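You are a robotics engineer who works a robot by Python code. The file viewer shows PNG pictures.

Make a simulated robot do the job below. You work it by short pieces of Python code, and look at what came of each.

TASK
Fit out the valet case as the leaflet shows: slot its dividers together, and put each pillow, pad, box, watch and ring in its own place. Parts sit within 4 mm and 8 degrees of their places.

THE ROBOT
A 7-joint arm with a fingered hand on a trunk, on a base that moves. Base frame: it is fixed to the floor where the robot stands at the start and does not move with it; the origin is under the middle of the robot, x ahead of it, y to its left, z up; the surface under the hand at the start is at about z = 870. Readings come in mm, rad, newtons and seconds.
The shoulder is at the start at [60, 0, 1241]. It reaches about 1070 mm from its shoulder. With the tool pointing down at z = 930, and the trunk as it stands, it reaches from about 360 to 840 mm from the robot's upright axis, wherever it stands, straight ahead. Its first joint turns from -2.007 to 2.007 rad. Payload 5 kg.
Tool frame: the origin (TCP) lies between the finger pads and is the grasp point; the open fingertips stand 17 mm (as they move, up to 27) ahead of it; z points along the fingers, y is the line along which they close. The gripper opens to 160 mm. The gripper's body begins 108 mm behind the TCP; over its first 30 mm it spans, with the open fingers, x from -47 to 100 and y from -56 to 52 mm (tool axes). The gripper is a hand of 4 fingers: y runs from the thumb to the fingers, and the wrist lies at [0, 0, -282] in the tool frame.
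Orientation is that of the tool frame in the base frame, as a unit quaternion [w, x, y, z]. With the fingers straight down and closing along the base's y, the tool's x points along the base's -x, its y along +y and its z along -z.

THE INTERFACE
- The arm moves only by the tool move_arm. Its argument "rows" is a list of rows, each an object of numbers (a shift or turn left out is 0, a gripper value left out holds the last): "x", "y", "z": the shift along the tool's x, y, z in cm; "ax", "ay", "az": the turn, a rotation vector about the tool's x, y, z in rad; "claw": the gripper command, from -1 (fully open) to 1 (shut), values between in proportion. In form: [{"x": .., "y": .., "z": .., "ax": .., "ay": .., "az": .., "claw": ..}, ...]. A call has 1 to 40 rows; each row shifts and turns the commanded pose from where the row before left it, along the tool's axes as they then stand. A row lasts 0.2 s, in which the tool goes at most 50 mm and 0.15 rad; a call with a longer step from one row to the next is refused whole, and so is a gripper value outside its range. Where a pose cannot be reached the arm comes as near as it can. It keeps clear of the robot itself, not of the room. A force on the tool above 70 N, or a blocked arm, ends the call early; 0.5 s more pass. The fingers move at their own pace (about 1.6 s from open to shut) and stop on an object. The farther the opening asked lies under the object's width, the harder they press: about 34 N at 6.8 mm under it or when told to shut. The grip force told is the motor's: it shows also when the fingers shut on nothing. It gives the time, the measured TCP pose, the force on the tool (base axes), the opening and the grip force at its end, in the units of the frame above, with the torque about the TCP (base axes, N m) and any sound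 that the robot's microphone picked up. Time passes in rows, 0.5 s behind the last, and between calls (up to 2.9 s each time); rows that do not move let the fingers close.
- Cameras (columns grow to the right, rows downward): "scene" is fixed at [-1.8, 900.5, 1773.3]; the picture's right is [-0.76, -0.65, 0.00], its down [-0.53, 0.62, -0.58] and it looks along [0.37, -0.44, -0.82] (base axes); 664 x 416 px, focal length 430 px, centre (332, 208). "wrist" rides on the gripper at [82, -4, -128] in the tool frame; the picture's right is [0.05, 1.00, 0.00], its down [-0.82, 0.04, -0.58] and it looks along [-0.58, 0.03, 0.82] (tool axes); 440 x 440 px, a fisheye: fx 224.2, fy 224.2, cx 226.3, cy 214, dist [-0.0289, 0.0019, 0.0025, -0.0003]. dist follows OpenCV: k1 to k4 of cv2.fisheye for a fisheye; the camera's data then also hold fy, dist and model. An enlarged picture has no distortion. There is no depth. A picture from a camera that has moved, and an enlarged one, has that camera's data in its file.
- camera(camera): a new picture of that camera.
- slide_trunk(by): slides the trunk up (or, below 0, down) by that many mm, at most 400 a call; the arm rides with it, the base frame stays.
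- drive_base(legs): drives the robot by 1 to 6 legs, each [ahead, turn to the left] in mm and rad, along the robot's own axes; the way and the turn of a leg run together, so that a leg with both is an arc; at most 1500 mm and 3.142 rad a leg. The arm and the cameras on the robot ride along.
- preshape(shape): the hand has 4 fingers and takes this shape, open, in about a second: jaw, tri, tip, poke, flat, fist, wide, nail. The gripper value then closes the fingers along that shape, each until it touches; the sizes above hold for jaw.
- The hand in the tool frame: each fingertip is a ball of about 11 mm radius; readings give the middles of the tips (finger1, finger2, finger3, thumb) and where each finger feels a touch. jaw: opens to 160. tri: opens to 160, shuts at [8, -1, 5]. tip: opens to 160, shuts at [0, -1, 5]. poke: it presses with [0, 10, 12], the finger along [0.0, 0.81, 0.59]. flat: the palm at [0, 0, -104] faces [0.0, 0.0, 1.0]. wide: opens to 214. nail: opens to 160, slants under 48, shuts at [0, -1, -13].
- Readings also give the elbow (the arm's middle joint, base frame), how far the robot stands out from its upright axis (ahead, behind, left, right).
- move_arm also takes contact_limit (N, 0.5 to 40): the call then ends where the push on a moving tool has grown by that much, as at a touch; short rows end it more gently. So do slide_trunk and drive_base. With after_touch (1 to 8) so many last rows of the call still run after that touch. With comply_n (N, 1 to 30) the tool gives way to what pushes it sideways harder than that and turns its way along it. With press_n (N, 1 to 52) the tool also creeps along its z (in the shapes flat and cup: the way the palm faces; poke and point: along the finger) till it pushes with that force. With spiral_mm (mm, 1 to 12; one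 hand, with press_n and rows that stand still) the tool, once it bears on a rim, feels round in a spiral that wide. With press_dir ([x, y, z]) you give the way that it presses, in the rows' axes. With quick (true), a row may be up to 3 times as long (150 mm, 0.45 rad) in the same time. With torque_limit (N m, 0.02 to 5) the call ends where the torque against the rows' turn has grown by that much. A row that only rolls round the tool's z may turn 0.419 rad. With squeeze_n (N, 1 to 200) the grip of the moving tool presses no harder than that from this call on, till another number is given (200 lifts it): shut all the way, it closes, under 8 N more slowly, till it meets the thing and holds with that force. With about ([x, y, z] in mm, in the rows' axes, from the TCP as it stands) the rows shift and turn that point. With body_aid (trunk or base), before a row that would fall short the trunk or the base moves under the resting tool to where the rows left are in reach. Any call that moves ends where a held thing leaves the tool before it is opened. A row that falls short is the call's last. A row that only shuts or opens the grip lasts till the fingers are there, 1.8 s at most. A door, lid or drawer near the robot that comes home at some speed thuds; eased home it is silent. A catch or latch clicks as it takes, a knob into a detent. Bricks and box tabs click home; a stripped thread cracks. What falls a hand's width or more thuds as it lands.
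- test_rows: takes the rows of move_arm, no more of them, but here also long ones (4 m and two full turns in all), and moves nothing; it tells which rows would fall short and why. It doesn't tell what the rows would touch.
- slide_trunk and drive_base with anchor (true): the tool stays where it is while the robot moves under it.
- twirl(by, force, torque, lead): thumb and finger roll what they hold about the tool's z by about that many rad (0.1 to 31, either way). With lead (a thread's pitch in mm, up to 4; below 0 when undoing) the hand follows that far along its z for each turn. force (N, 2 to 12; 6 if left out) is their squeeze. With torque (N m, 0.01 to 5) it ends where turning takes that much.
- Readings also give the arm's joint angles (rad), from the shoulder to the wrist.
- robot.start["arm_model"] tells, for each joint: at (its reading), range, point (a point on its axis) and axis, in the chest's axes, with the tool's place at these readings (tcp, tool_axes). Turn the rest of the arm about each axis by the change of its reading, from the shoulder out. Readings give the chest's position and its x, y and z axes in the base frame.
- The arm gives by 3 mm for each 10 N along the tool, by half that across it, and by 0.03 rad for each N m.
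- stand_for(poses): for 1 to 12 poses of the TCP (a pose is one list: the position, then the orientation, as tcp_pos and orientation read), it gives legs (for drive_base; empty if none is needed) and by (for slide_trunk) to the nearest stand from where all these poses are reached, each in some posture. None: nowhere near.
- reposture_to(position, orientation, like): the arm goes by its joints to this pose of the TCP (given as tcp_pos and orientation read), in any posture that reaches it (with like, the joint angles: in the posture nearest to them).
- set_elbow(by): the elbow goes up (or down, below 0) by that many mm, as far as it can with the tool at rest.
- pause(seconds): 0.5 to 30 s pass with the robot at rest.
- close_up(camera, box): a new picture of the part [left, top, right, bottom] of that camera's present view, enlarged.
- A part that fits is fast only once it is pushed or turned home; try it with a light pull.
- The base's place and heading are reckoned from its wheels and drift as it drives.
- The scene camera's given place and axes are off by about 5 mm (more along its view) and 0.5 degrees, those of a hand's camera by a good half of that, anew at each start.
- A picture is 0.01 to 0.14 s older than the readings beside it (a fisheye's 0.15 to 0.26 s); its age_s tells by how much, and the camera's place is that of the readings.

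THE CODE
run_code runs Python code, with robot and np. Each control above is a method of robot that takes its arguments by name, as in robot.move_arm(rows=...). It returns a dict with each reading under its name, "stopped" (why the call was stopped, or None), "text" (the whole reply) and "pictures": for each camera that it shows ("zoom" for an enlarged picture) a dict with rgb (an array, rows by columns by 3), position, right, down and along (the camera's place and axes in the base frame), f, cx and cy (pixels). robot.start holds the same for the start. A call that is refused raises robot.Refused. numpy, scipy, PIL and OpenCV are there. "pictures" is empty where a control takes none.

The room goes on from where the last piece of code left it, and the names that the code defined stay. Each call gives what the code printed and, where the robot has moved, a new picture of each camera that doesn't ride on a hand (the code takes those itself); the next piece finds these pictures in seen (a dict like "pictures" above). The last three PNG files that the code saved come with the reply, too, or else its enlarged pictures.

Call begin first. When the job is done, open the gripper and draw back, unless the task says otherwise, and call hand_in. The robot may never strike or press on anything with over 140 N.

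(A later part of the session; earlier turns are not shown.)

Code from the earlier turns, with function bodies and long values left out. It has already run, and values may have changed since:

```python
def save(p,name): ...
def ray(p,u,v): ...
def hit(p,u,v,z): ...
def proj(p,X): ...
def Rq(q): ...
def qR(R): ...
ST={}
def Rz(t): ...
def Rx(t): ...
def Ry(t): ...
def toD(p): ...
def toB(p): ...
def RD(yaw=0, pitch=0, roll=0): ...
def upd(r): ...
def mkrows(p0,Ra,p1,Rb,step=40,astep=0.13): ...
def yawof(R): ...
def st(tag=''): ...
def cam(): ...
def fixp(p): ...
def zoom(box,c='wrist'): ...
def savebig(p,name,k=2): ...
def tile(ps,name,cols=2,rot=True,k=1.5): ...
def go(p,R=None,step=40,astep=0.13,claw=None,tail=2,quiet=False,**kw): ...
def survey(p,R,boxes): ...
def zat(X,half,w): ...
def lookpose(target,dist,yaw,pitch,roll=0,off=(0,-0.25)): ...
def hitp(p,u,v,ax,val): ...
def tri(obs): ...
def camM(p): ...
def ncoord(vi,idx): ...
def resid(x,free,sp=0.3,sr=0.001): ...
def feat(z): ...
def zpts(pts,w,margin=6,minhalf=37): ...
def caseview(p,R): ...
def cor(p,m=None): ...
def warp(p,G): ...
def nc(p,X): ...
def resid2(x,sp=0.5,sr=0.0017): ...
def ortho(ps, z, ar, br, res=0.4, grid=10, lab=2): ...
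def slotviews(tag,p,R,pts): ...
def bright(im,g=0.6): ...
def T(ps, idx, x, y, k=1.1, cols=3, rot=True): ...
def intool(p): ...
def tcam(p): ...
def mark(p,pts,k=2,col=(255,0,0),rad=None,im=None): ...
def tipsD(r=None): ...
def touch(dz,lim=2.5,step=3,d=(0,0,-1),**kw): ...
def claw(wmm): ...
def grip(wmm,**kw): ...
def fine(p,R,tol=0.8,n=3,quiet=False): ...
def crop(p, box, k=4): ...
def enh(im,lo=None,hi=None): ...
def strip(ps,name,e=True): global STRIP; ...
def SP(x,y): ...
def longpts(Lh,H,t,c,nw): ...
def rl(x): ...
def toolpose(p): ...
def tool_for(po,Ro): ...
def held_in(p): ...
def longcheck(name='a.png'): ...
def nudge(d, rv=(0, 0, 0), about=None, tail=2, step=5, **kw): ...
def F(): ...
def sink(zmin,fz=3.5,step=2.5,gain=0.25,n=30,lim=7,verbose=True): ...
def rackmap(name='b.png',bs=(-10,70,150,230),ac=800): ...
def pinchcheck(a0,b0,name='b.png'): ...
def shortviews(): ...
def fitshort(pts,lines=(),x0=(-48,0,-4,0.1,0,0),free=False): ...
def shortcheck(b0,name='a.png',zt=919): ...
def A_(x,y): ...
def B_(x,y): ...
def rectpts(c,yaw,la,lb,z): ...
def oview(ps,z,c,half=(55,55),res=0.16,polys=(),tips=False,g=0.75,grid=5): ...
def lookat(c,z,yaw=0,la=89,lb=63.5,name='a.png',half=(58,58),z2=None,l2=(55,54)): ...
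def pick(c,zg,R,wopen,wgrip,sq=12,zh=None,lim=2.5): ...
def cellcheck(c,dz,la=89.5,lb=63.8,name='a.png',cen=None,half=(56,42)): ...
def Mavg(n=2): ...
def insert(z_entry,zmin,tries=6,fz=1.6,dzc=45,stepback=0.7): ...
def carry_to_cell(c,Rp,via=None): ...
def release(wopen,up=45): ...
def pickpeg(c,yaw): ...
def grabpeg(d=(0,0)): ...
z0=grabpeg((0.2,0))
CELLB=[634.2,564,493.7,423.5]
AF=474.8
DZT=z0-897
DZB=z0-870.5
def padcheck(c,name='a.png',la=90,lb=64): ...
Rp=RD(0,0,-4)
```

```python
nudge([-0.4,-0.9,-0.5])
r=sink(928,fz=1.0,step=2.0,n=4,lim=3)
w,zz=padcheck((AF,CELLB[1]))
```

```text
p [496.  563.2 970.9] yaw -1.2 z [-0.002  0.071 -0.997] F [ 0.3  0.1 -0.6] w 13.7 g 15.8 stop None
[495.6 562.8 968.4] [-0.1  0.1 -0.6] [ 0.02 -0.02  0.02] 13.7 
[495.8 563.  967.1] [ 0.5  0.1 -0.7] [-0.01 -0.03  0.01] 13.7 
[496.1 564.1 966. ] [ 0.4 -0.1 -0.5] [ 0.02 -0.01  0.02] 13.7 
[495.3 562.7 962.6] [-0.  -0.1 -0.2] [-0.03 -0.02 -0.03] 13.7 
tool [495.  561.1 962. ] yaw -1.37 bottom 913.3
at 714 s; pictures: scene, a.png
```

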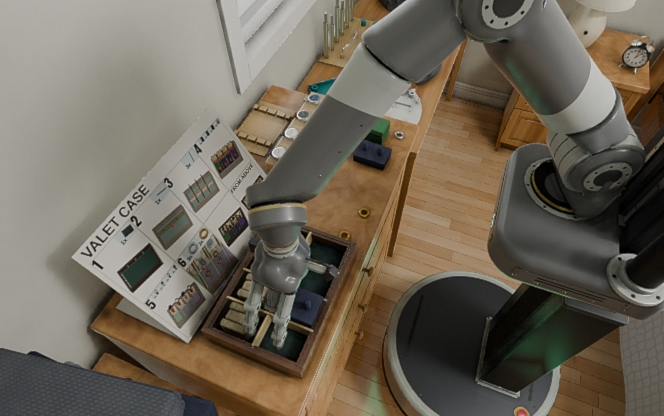

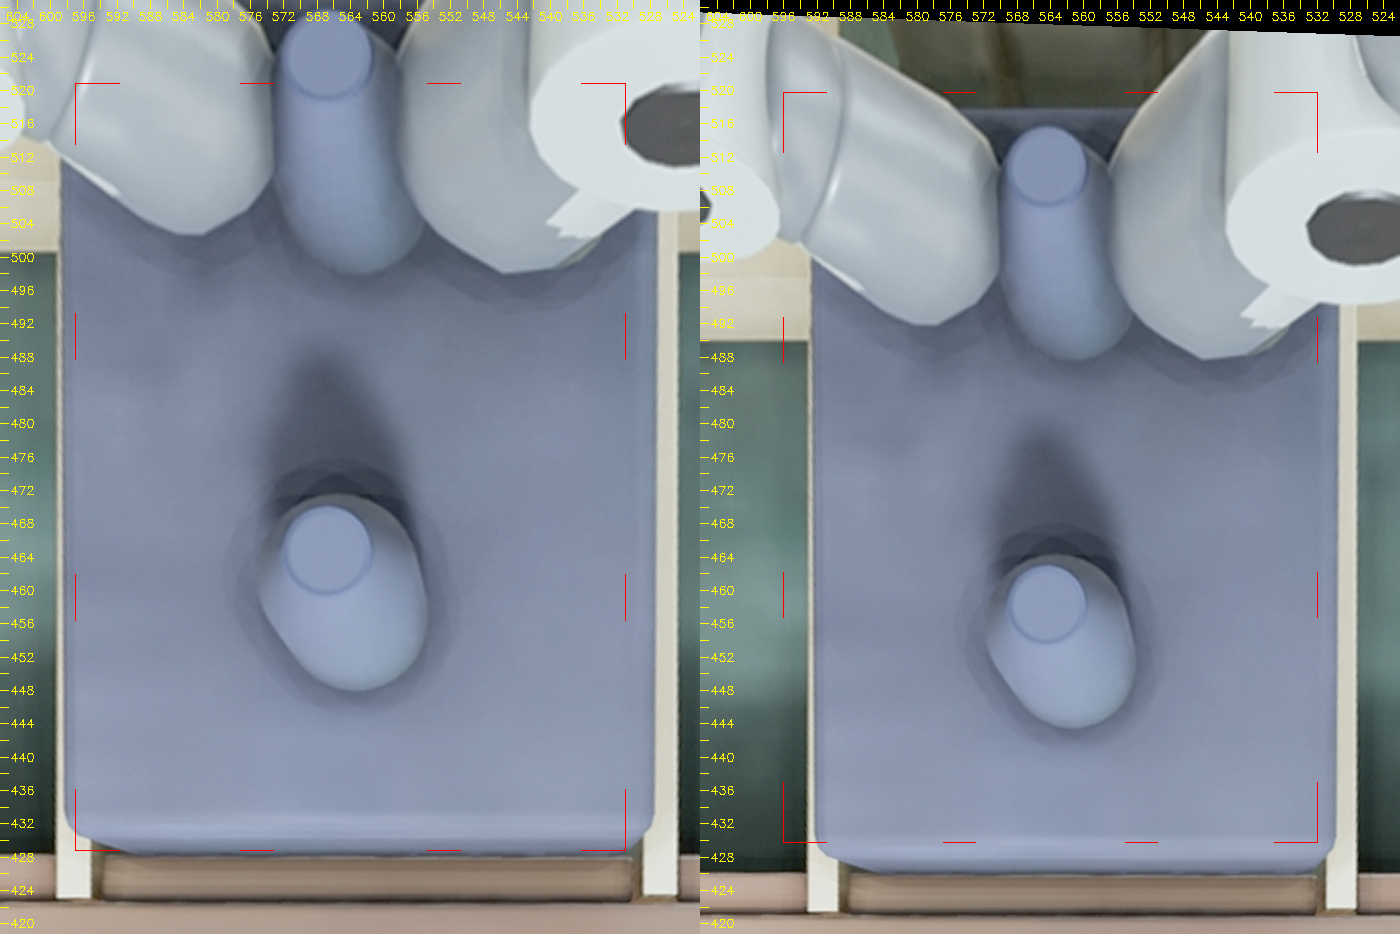

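```python
nudge([0.5,0.3,-1],quiet=True)
r=sink(928,fz=2.0,step=2.5,n=20,lim=4);print(r.get('touch'))
savebig(zoom([130,60,330,260]),'b.png',1.5)
```

```text
[495.3 562.5 958.8] [-0.1 -0.1 -0.2] [-0.03 -0.    0.  ] 13.7 
[495.3 561.5 955.9] [-0.   0.2 -0.6] [ 0.02 -0.03 -0.02] 12.2 
[495.  562.4 954. ] [ 0.2  0.5 -0.4] [-0.01  0.    0.  ] 12.1 
[494.9 563.1 951.5] [ 0.2  0.  -0.7] [ 0.03 -0.02  0.  ] 12.1 
[496.1 564.8 949. ] [ 0.1  0.  -0.5] [-0.03 -0.01 -0.01] 12.1 
[496.3 564.3 946.3] [-0.3  0.1 -0.7] [ 0.01 -0.01  0.02] 12.1 
[495.5 563.6 943.1] [-0.1  0.3 -0.3] [0.02 0.   0.01] 12.1 
[495.1 563.9 942. ] [ 0.3 -0.2 -0.2] [-0.01 -0.04  0.03] 12.1 
[496.9 563.6 940.3] [ 0.   0.2 -0.6] [-0.01 -0.01 -0.02] 11.8 
[496.8 564.8 936.9] [ 0.1 -0.4 -0.4] [-0.02 -0.04 -0.01] 12.6 
[496.7 564.7 934.3] [ 0.1  0.2 -0.3] [ 0.04  0.03 -0.01] 12.6 
[496.7 563.2 933.8] [-0.3  0.2  2.2] [ 0.03 -0.02  0.02] 12.7 
[None, [-0.4, 8.1, 5.8], None, [-0.6, -8.4, 3.7]]
at 728 s; pictures: scene, b.png
```

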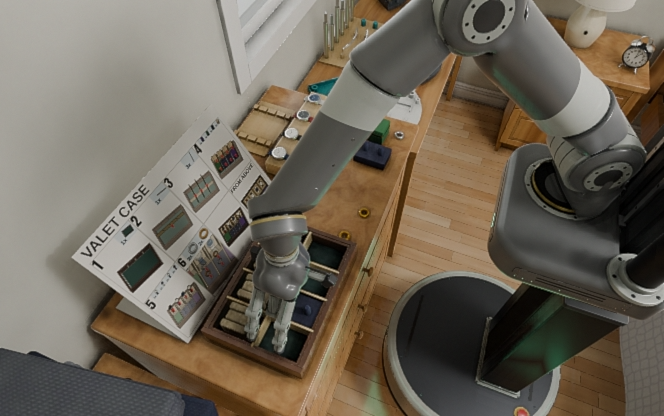

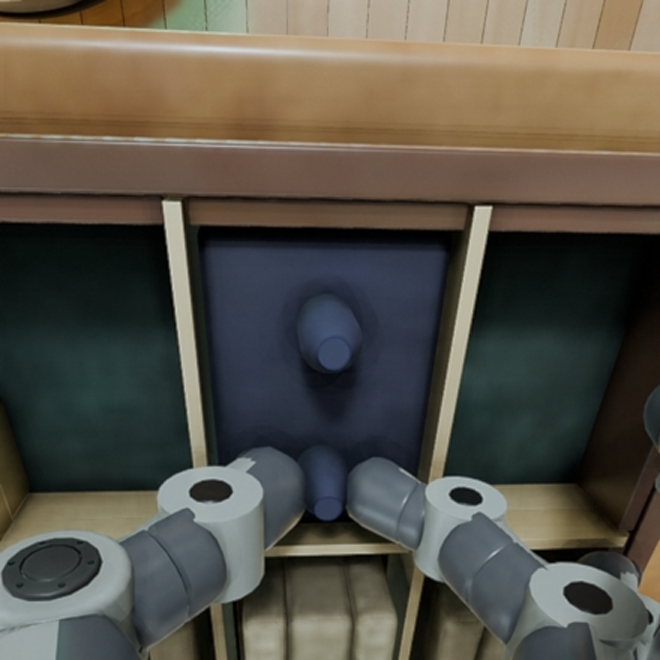

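```python
release(21,up=50)
go([520,300,995],RD(0),quiet=True)
go([520,72,990],RD(0),tail=3)
zz=lookat((478,71),896,yaw=-1,z2=919.5,la=90,lb=64,l2=(44,8))
```

```text
p [495.2 563.3 981.9] yaw -1.3 z [-0.002  0.071 -0.997] F [-0.2  0.   0.2] w 21.1 g 0.1 stop None
 p [519.   70.1 992.1] yaw 0.0 z [ 0.002 -0.    -1.   ] F [ 0.1 -0.6 -0.1] w 21.2 g 0.0 stop None
tool [519.3  70.9 992.1]
at 736 s; pictures: scene, a.png
```

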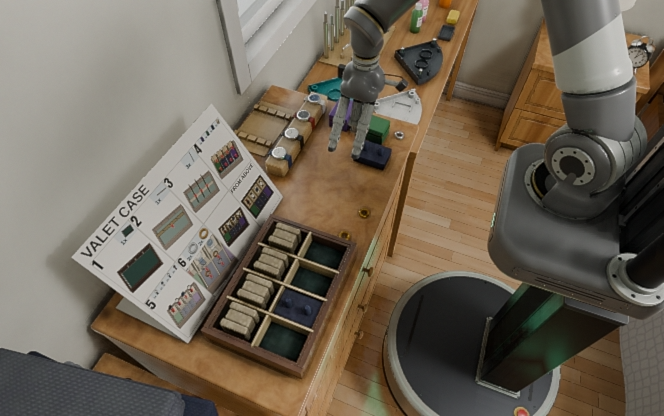

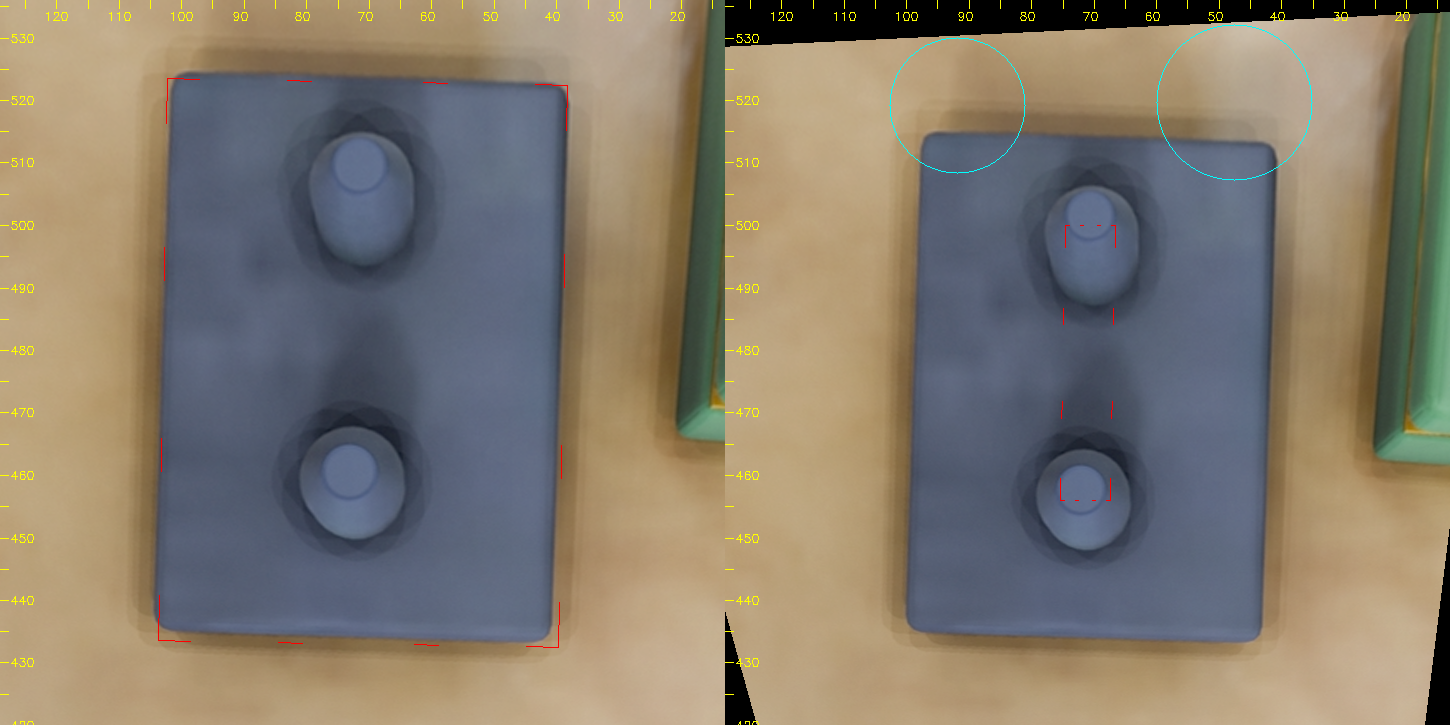

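```python
pickpeg((501,70.3),-1.7)
```

```text
p [501.3  70.6 946. ] yaw -1.8 z [ 0.001  0.067 -0.998] F [ 0.1 -0.4  0.2] w 26.8 g 0.1 stop None
tool [500.6  71.2 945. ]
at 743 s; pictures: scene, a.png
```

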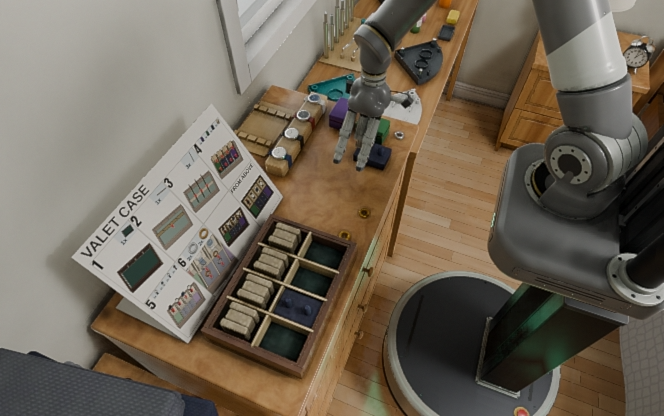

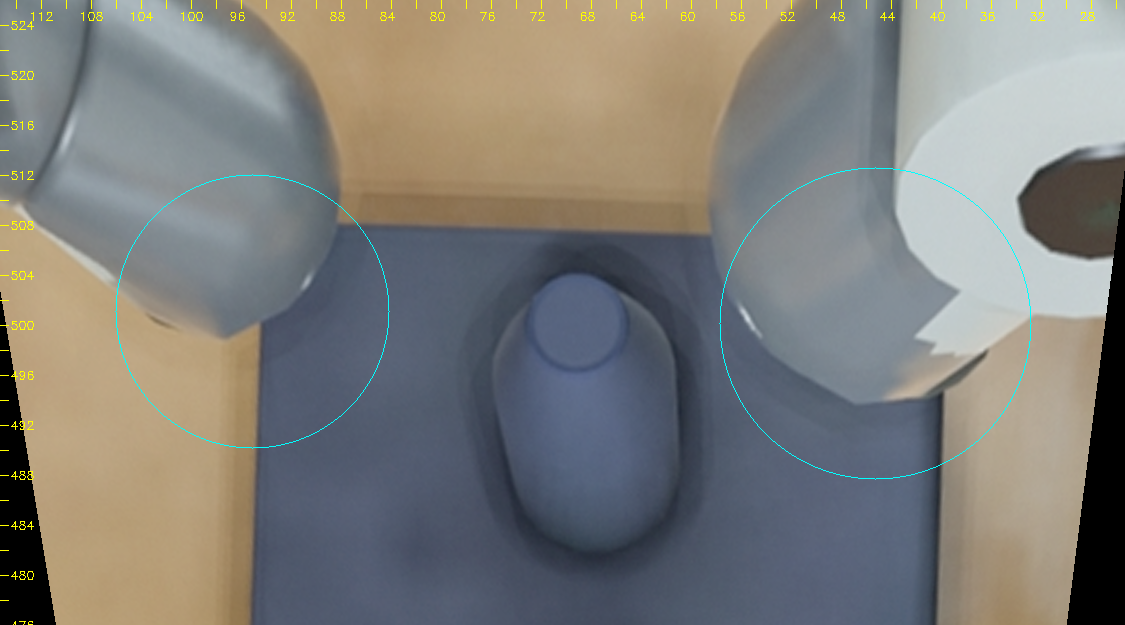

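```python
z0=grabpeg((-0.3,-1.7))
DZT=z0-897;DZB=z0-870.5
```

```text
p [499.8  69.4 930.4] yaw -1.8 z [ 0.001  0.067 -0.998] F [ 0.3  0.1 -0.2] w 26.8 g 0.1 stop None
 p [500.9  68.9 918.3] yaw -1.7 z [ 0.001  0.065 -0.998] F [ 0.6  0.  -0.4] w 26.8 g 0.0 stop stopped in row 11: the force on the tool changed by as much as was asked; the commanded pose now lies on the row's line, as far along as the tool got
[None, None, None, [-0.4, -29.0, 19.6]]
 p [500.3  68.8 918.5] yaw -1.7 z [ 0.001  0.065 -0.998] F [-0.1 -1.7  0.7] w 24.9 g 0.0 stop None
 p [500.4  68.7 918. ] yaw -1.7 z [ 0.001  0.067 -0.998] F [-0.  -0.   0.4] w 13.5 g 16.0 stop None
[None, [-0.5, 7.5, 5.3], None, [-0.5, -7.9, 4.4]] [[30.0, 105.2, -0.3], [0.2, 15.6, 4.7], [-29.8, 96.7, 3.3], [-0.1, -17.8, 4.7]]
 p [500.6  69.3 934.4] yaw -1.8 z [ 0.001  0.075 -0.997] F [ 0.2  0.1 -0.4] w 13.3 g 15.7 stop None
[None, [-1.2, 6.9, 5.3], None, [-0.7, -8.5, 3.6]]
at 751 s; pictures: scene, a.png
```

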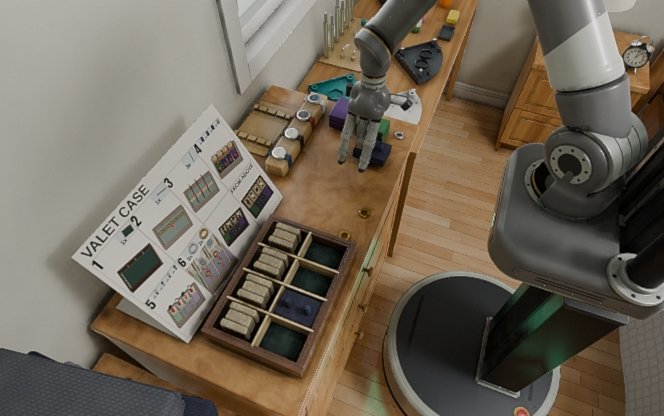

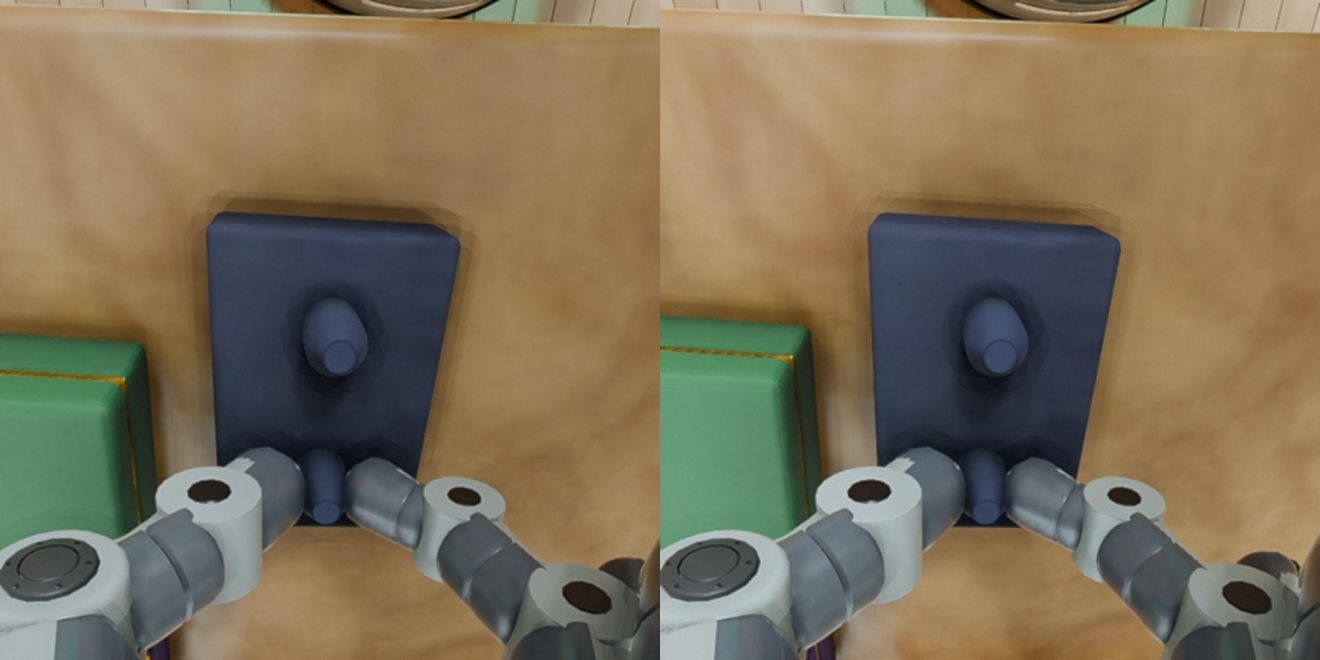

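```python
Rp=RD(0.3,0,-4)
go(np.r_[ST['p'][:2],995],step=10,quiet=True)
go([AF+22,CELLB[2],995],Rp,step=20,quiet=True)
fine([AF+22,CELLB[2],919+4+DZB],Rp,tol=1.3)
w,zz=padcheck((AF,CELLB[2]))
```

```text
p [496.5 492.9 969.2] yaw 0.4 z [ 0.003  0.072 -0.997] F [ 0.   0.  -0.6] w 13.3 g 16.7 stop None
tool [495.5 494.7 970.8] yaw 0.42 bottom 923.3
at 761 s; pictures: scene, a.png
```

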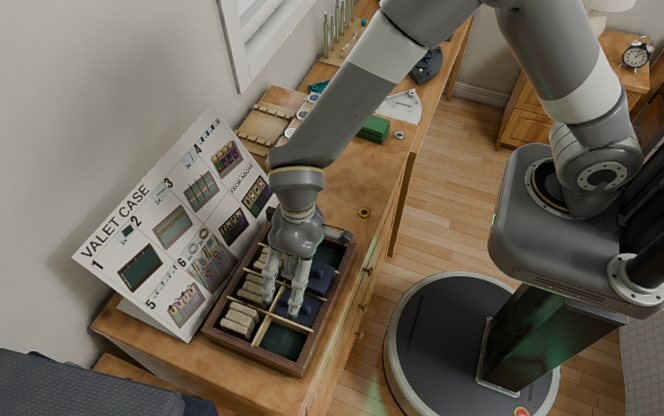

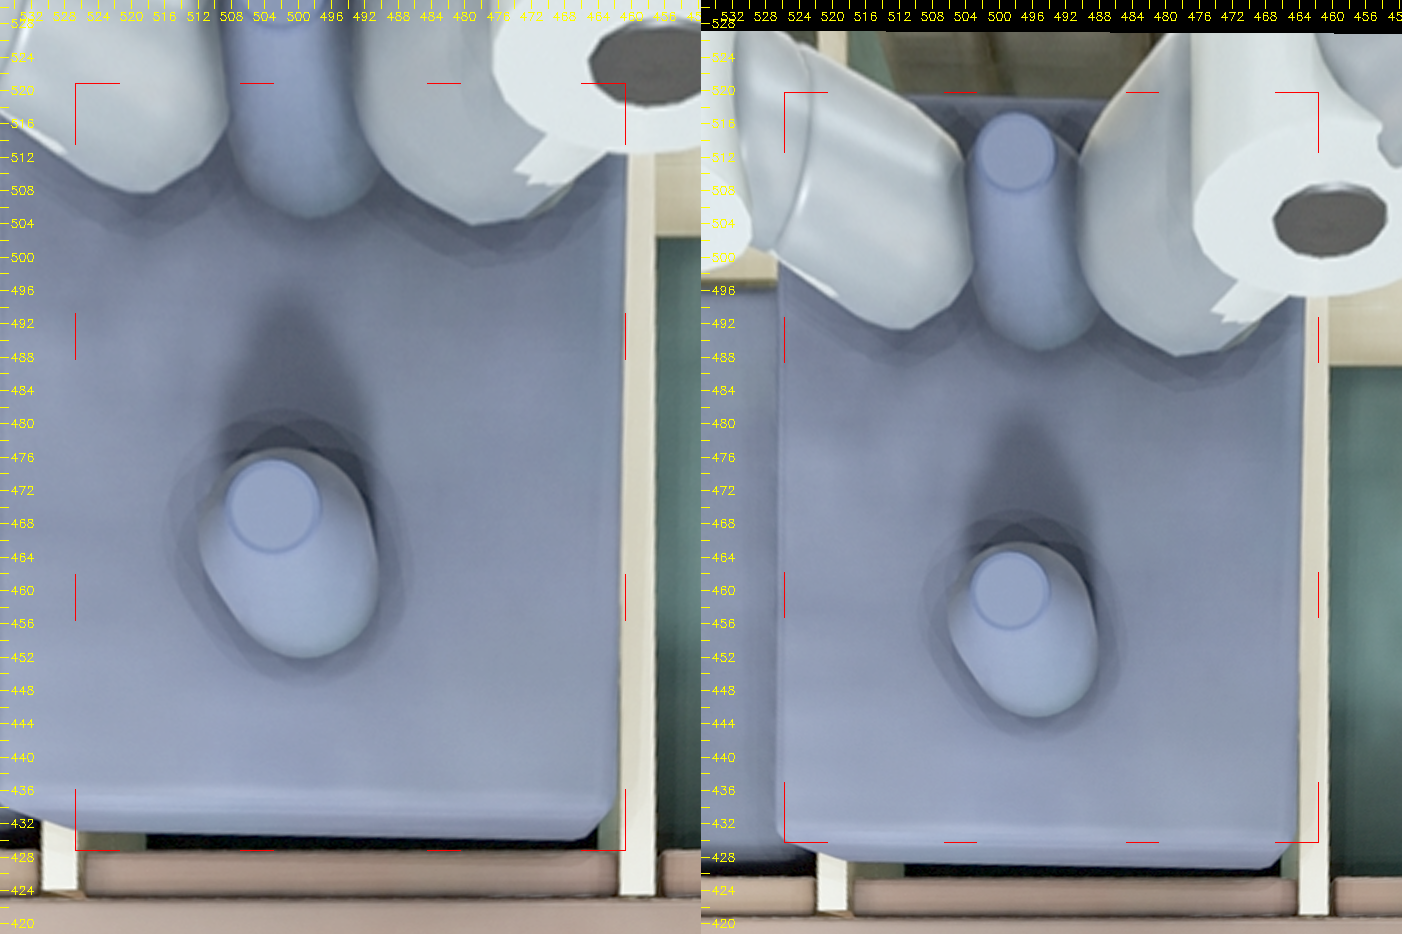

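```python
nudge([-0.3,-1.2,-1.5],rv=(0,0,0.5),about=ST['p']-[22,0,0])
r=sink(928,fz=1.0,step=2.0,n=5,lim=3)
w,zz=padcheck((AF,CELLB[2]))
```

```text
p [495.1 491.9 969.5] yaw 0.9 z [ 0.003  0.072 -0.997] F [ 0.2  0.1 -0.5] w 13.3 g 16.0 stop None
[494.3 493.7 967.2] [ 0.5 -0.3  0.7] [ 0.04  0.01 -0.02] 13.3 
[495.3 493.4 964.6] [0.4 0.1 0.5] [-0.04  0.03 -0.03] 13.2 
[495.5 492.4 962.8] [0.7 0.5 1.1] [-0.03  0.07 -0.01] 13.2 
tool [494.9 493.  962.4] yaw 1.01 bottom 914.9
at 765 s; pictures: scene, a.png
```

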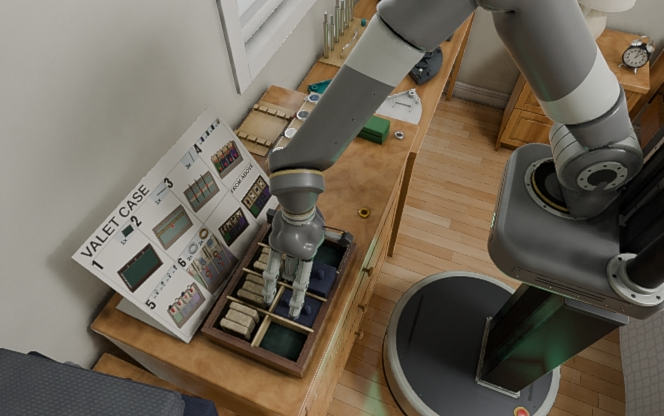

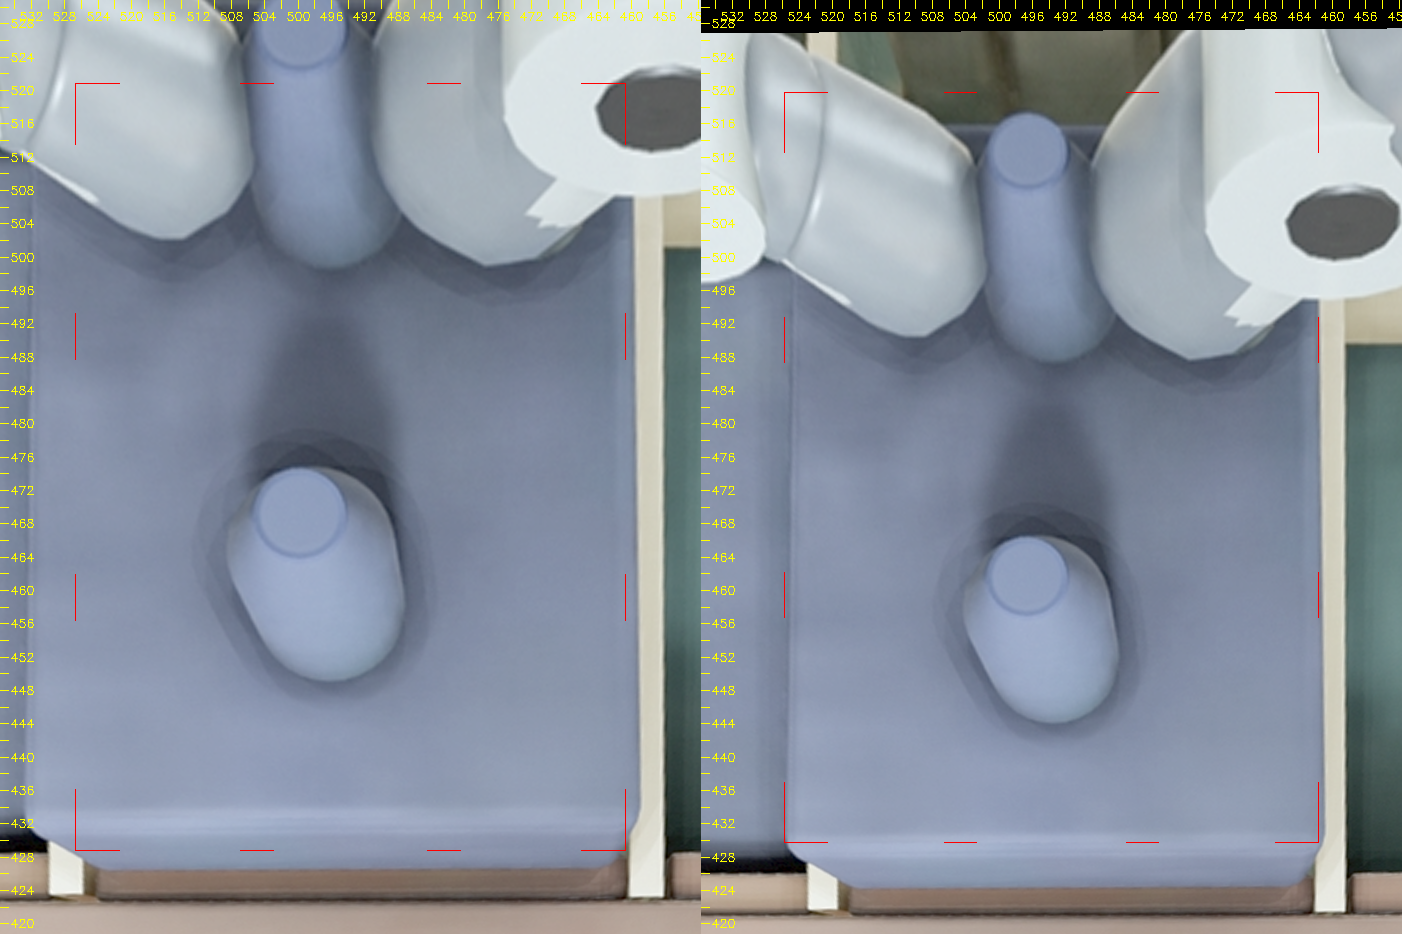

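```python
nudge([0,0,9],quiet=True)
go(ST['p']+[-0.3,0,0],ST['R']@Ry(np.radians(-3.6)))
w,zz=padcheck((AF,CELLB[2]))
```

```text
p [494.9 493.3 971.2] yaw 0.4 z [ 0.063  0.067 -0.996] F [-0.1  0.1 -0.3] w 13.2 g 15.9 stop None
tool [494.5 492.8 970.6] yaw 0.39 bottom 923.1
at 767 s; pictures: scene, a.png
```

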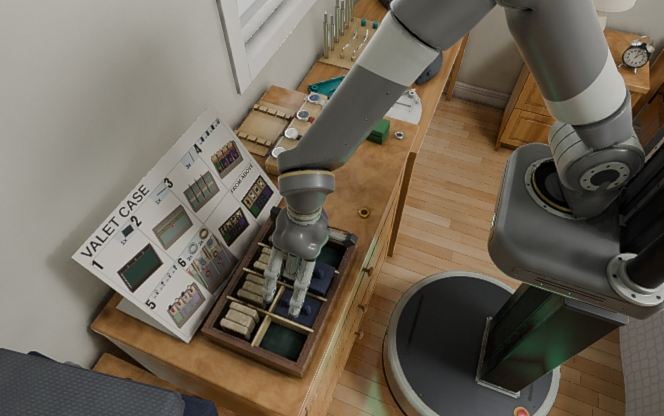

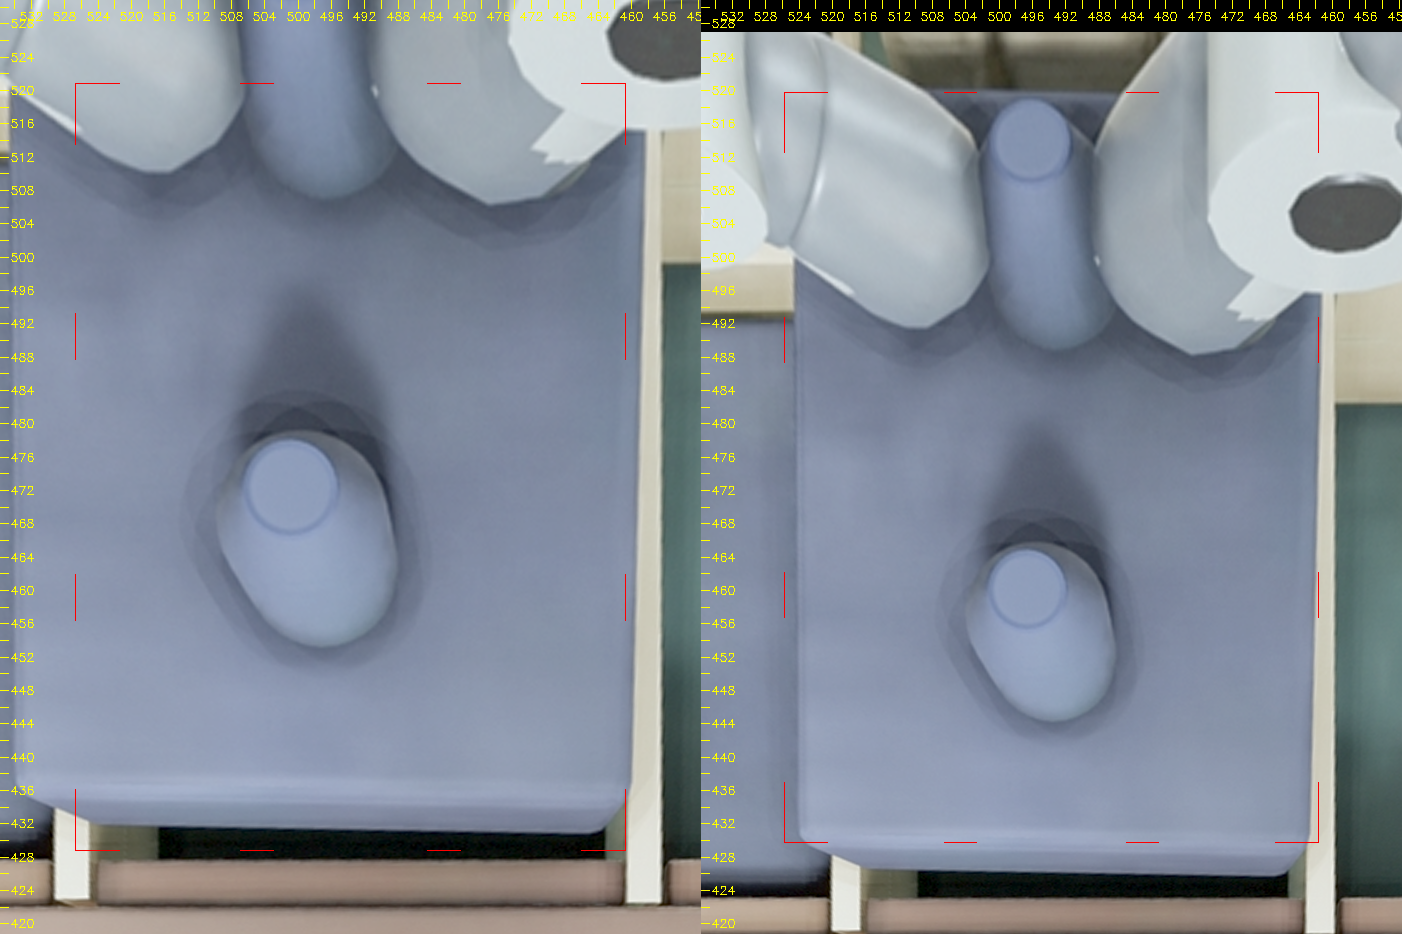

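```python
go(ST['p']+[0.8,0.3,-1],ST['R']@Ry(np.radians(3.6)))
w,zz=padcheck((AF,CELLB[2]))
```

```text
p [494.8 492.6 971.3] yaw 0.8 z [ 0.005  0.072 -0.997] F [-0.1  0.   0.1] w 13.2 g 15.5 stop None
tool [495.4 493.3 971.4] yaw 0.92 bottom 923.9
at 768 s; pictures: scene, a.png
```

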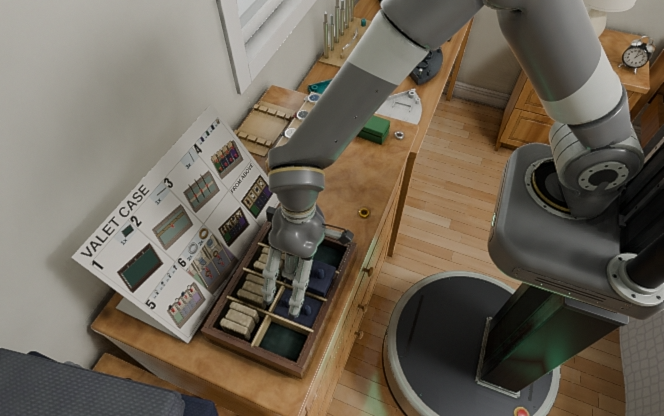

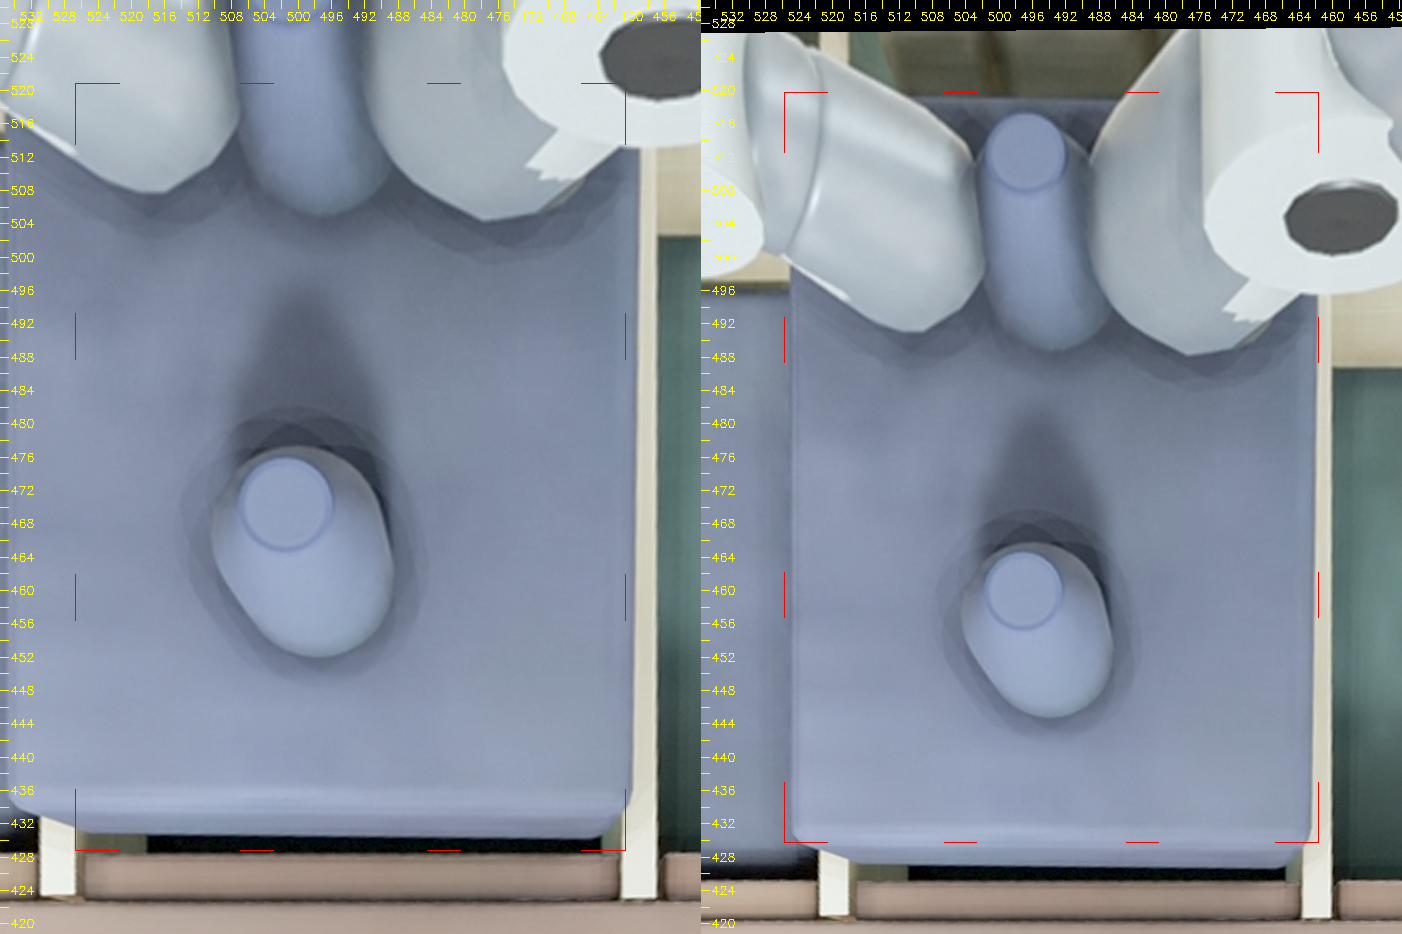

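```python
nudge([0.5,0.4,-2])
r=sink(928,fz=0.7,step=2.0,n=5,lim=3)
w,zz=padcheck((AF,CELLB[2]))
```

```text
p [496.7 492.5 967.6] yaw 0.8 z [ 0.005  0.072 -0.997] F [ 0.1 -0.3  0. ] w 13.5 g 16.1 stop None
[495.8 492.5 967.1] [-0.3  0.1  0.5] [0.04 0.01 0.04] 13.5 
[495.8 492.9 966.6] [-1.1 -0.2  0.6] [0.06 0.   0.02] 13.7 S
[495.9 492.5 966. ] [ 0.1 -1.6  3.4] [ 0.03  0.02 -0.02] 14.1 
tool [496.  493.3 966.5] yaw 0.83 bottom 919.0
at 772 s; pictures: scene, a.png
```

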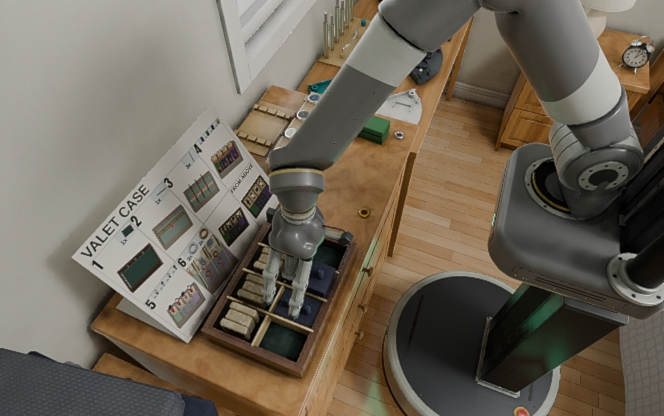

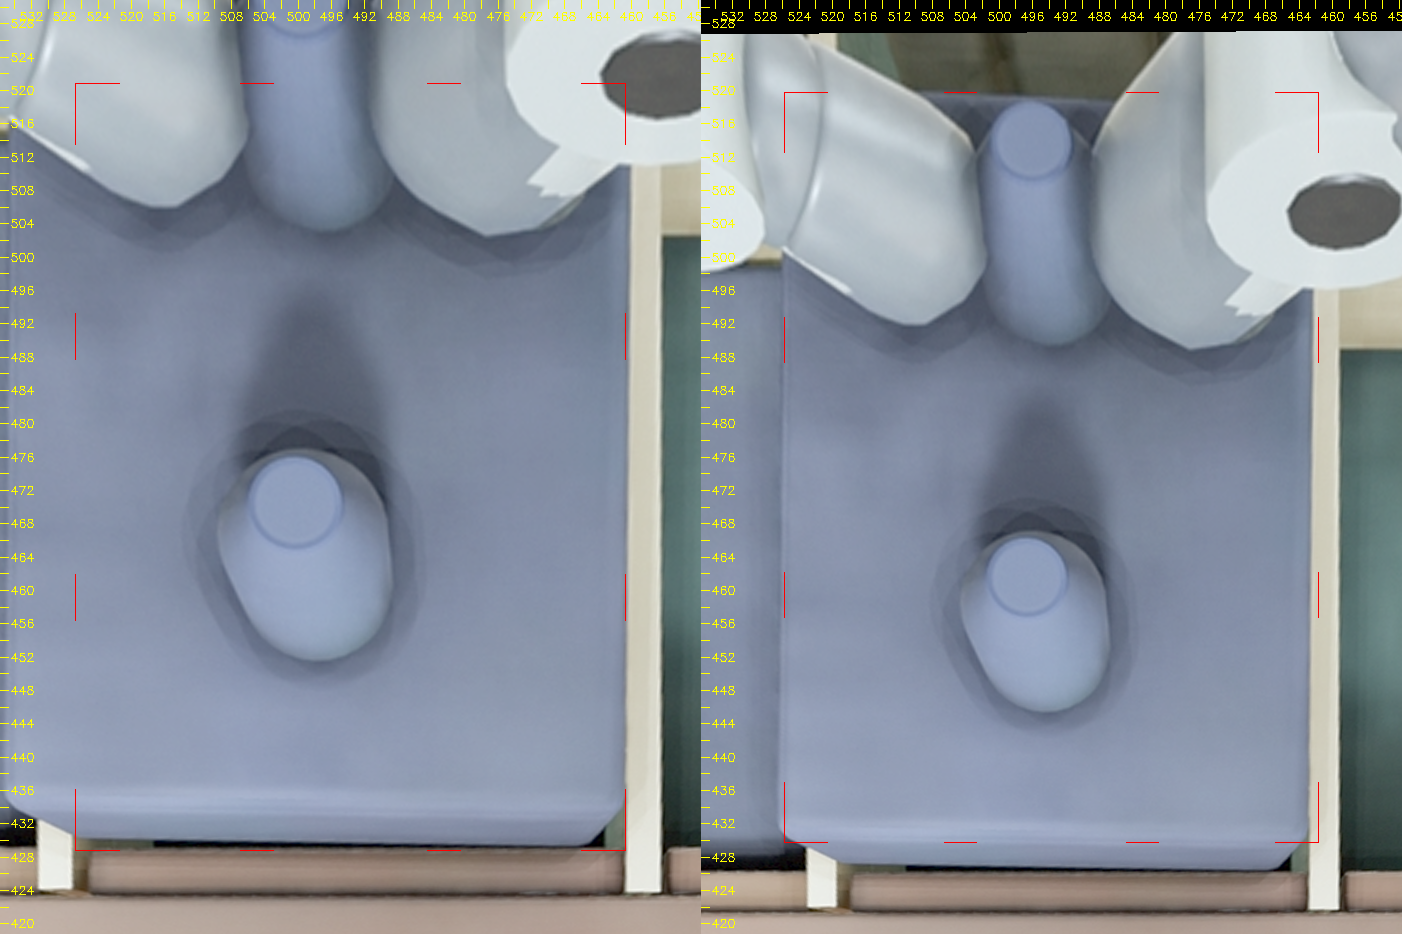

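```python
nudge([0,0,4],quiet=True);nudge([0,-0.9,0])
w,zz=padcheck((AF,CELLB[2]),'b.png')
r=sink(928,fz=0.7,step=2.0,n=5,lim=3)
w,zz=padcheck((AF,CELLB[2]))
```

```text
p [496.7 493.6 969.1] yaw 0.8 z [ 0.005  0.072 -0.997] F [-0.1  0.5 -0.4] w 14.0 g 16.3 stop None
tool [495.2 493.  969.7] yaw 0.87 bottom 922.2
[493.9 493.9 966.8] [ 0.4 -0.2 -0.1] [ 0.02  0.02 -0.02] 14.0 
[494.4 493.  965.7] [-0.5 -1.1  1.4] [ 0.   -0.02 -0.02] 14.0 S
tool [495.2 493.4 966.6] yaw 0.89 bottom 919.1
at 776 s; pictures: scene, b.png, a.png
```

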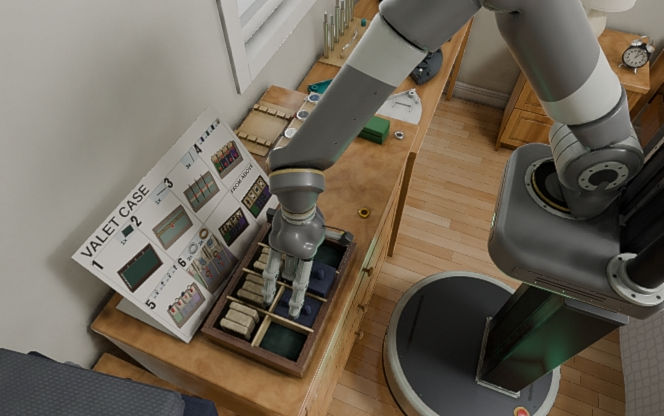

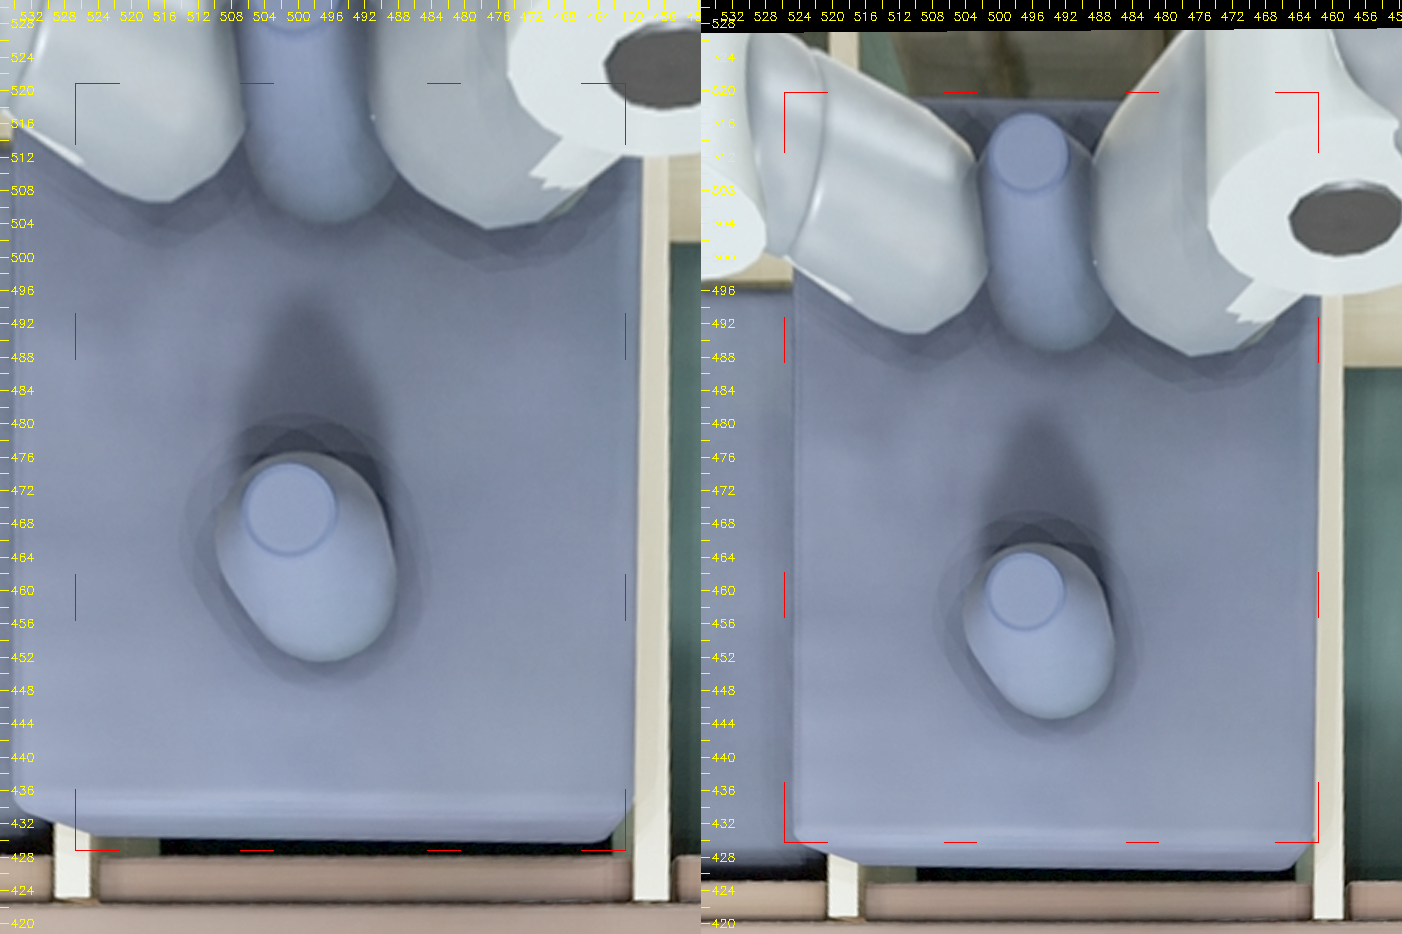

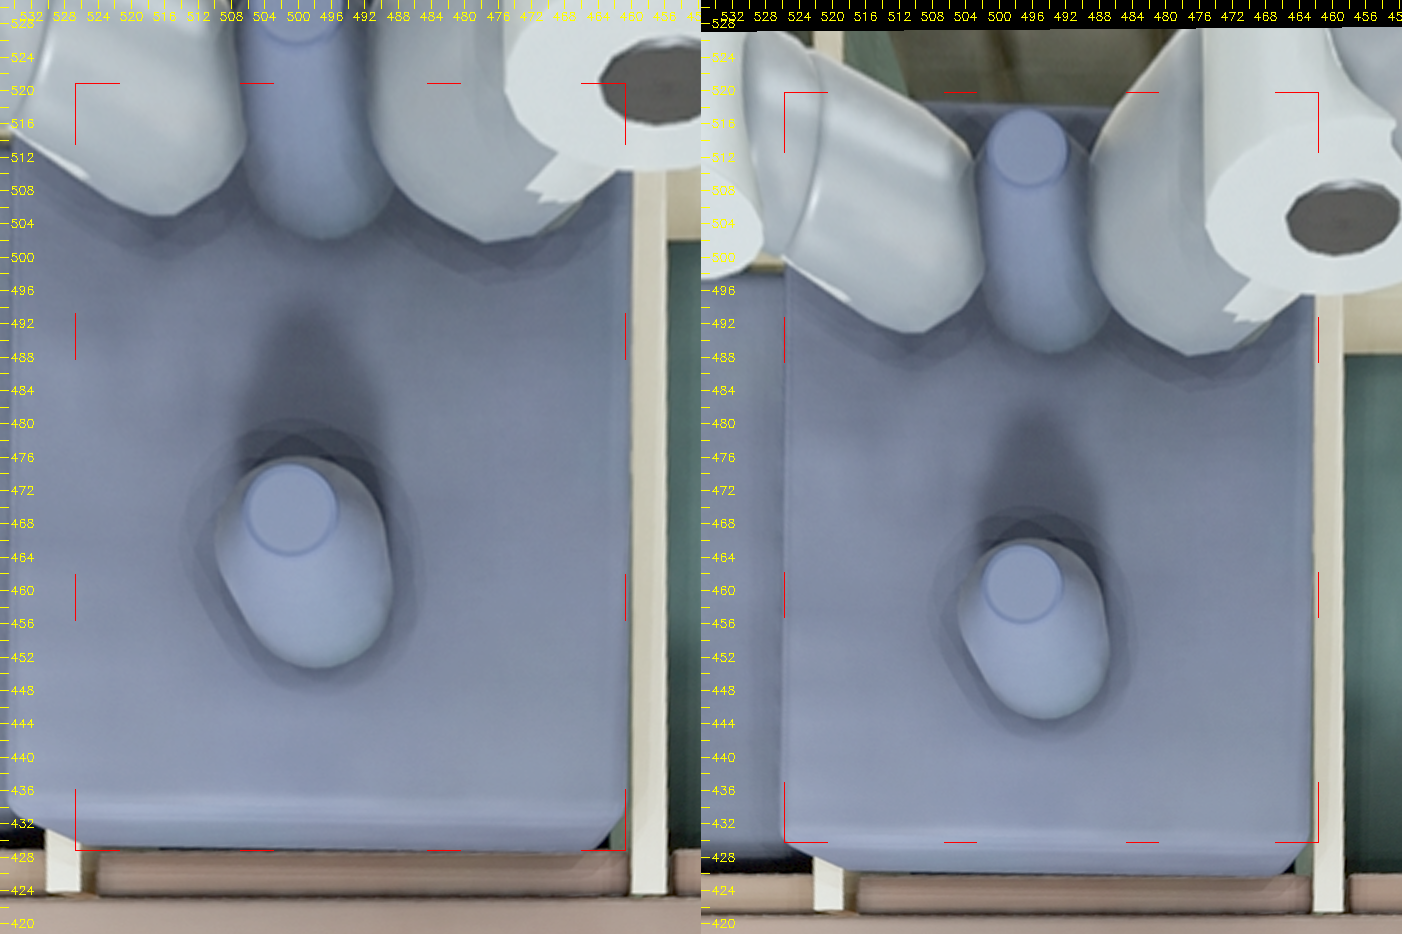

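```python
st()
```

```text
 p [494.4 493.  965.7] yaw 0.8 z [ 0.005  0.074 -0.997] F [-0.5 -1.1  1.4] w 14.0 g 16.4 stop stopped in row 2: the force on the tool changed by as much as was asked; the commanded pose now lies on the row's line, as far along as the tool got
at 776 s; pictures: none, as the robot has not moved
```

```python
nudge([0,0,4],step=3)
nudge([0.2,-1.3,0],tail=3)
w,zz=padcheck((AF,CELLB[2]))
```

```text
p [495.2 493.2 971. ] yaw 0.8 z [ 0.005  0.072 -0.997] F [ 0.4 -0.5 -0.5] w 14.1 g 15.8 stop None
 p [495.5 492.2 971. ] yaw 0.8 z [ 0.005  0.072 -0.997] F [ 0.   0.2 -0.5] w 14.1 g 16.3 stop None
tool [494.8 491.2 970.4] yaw 0.92 bottom 922.9
at 778 s; pictures: scene, a.png
```

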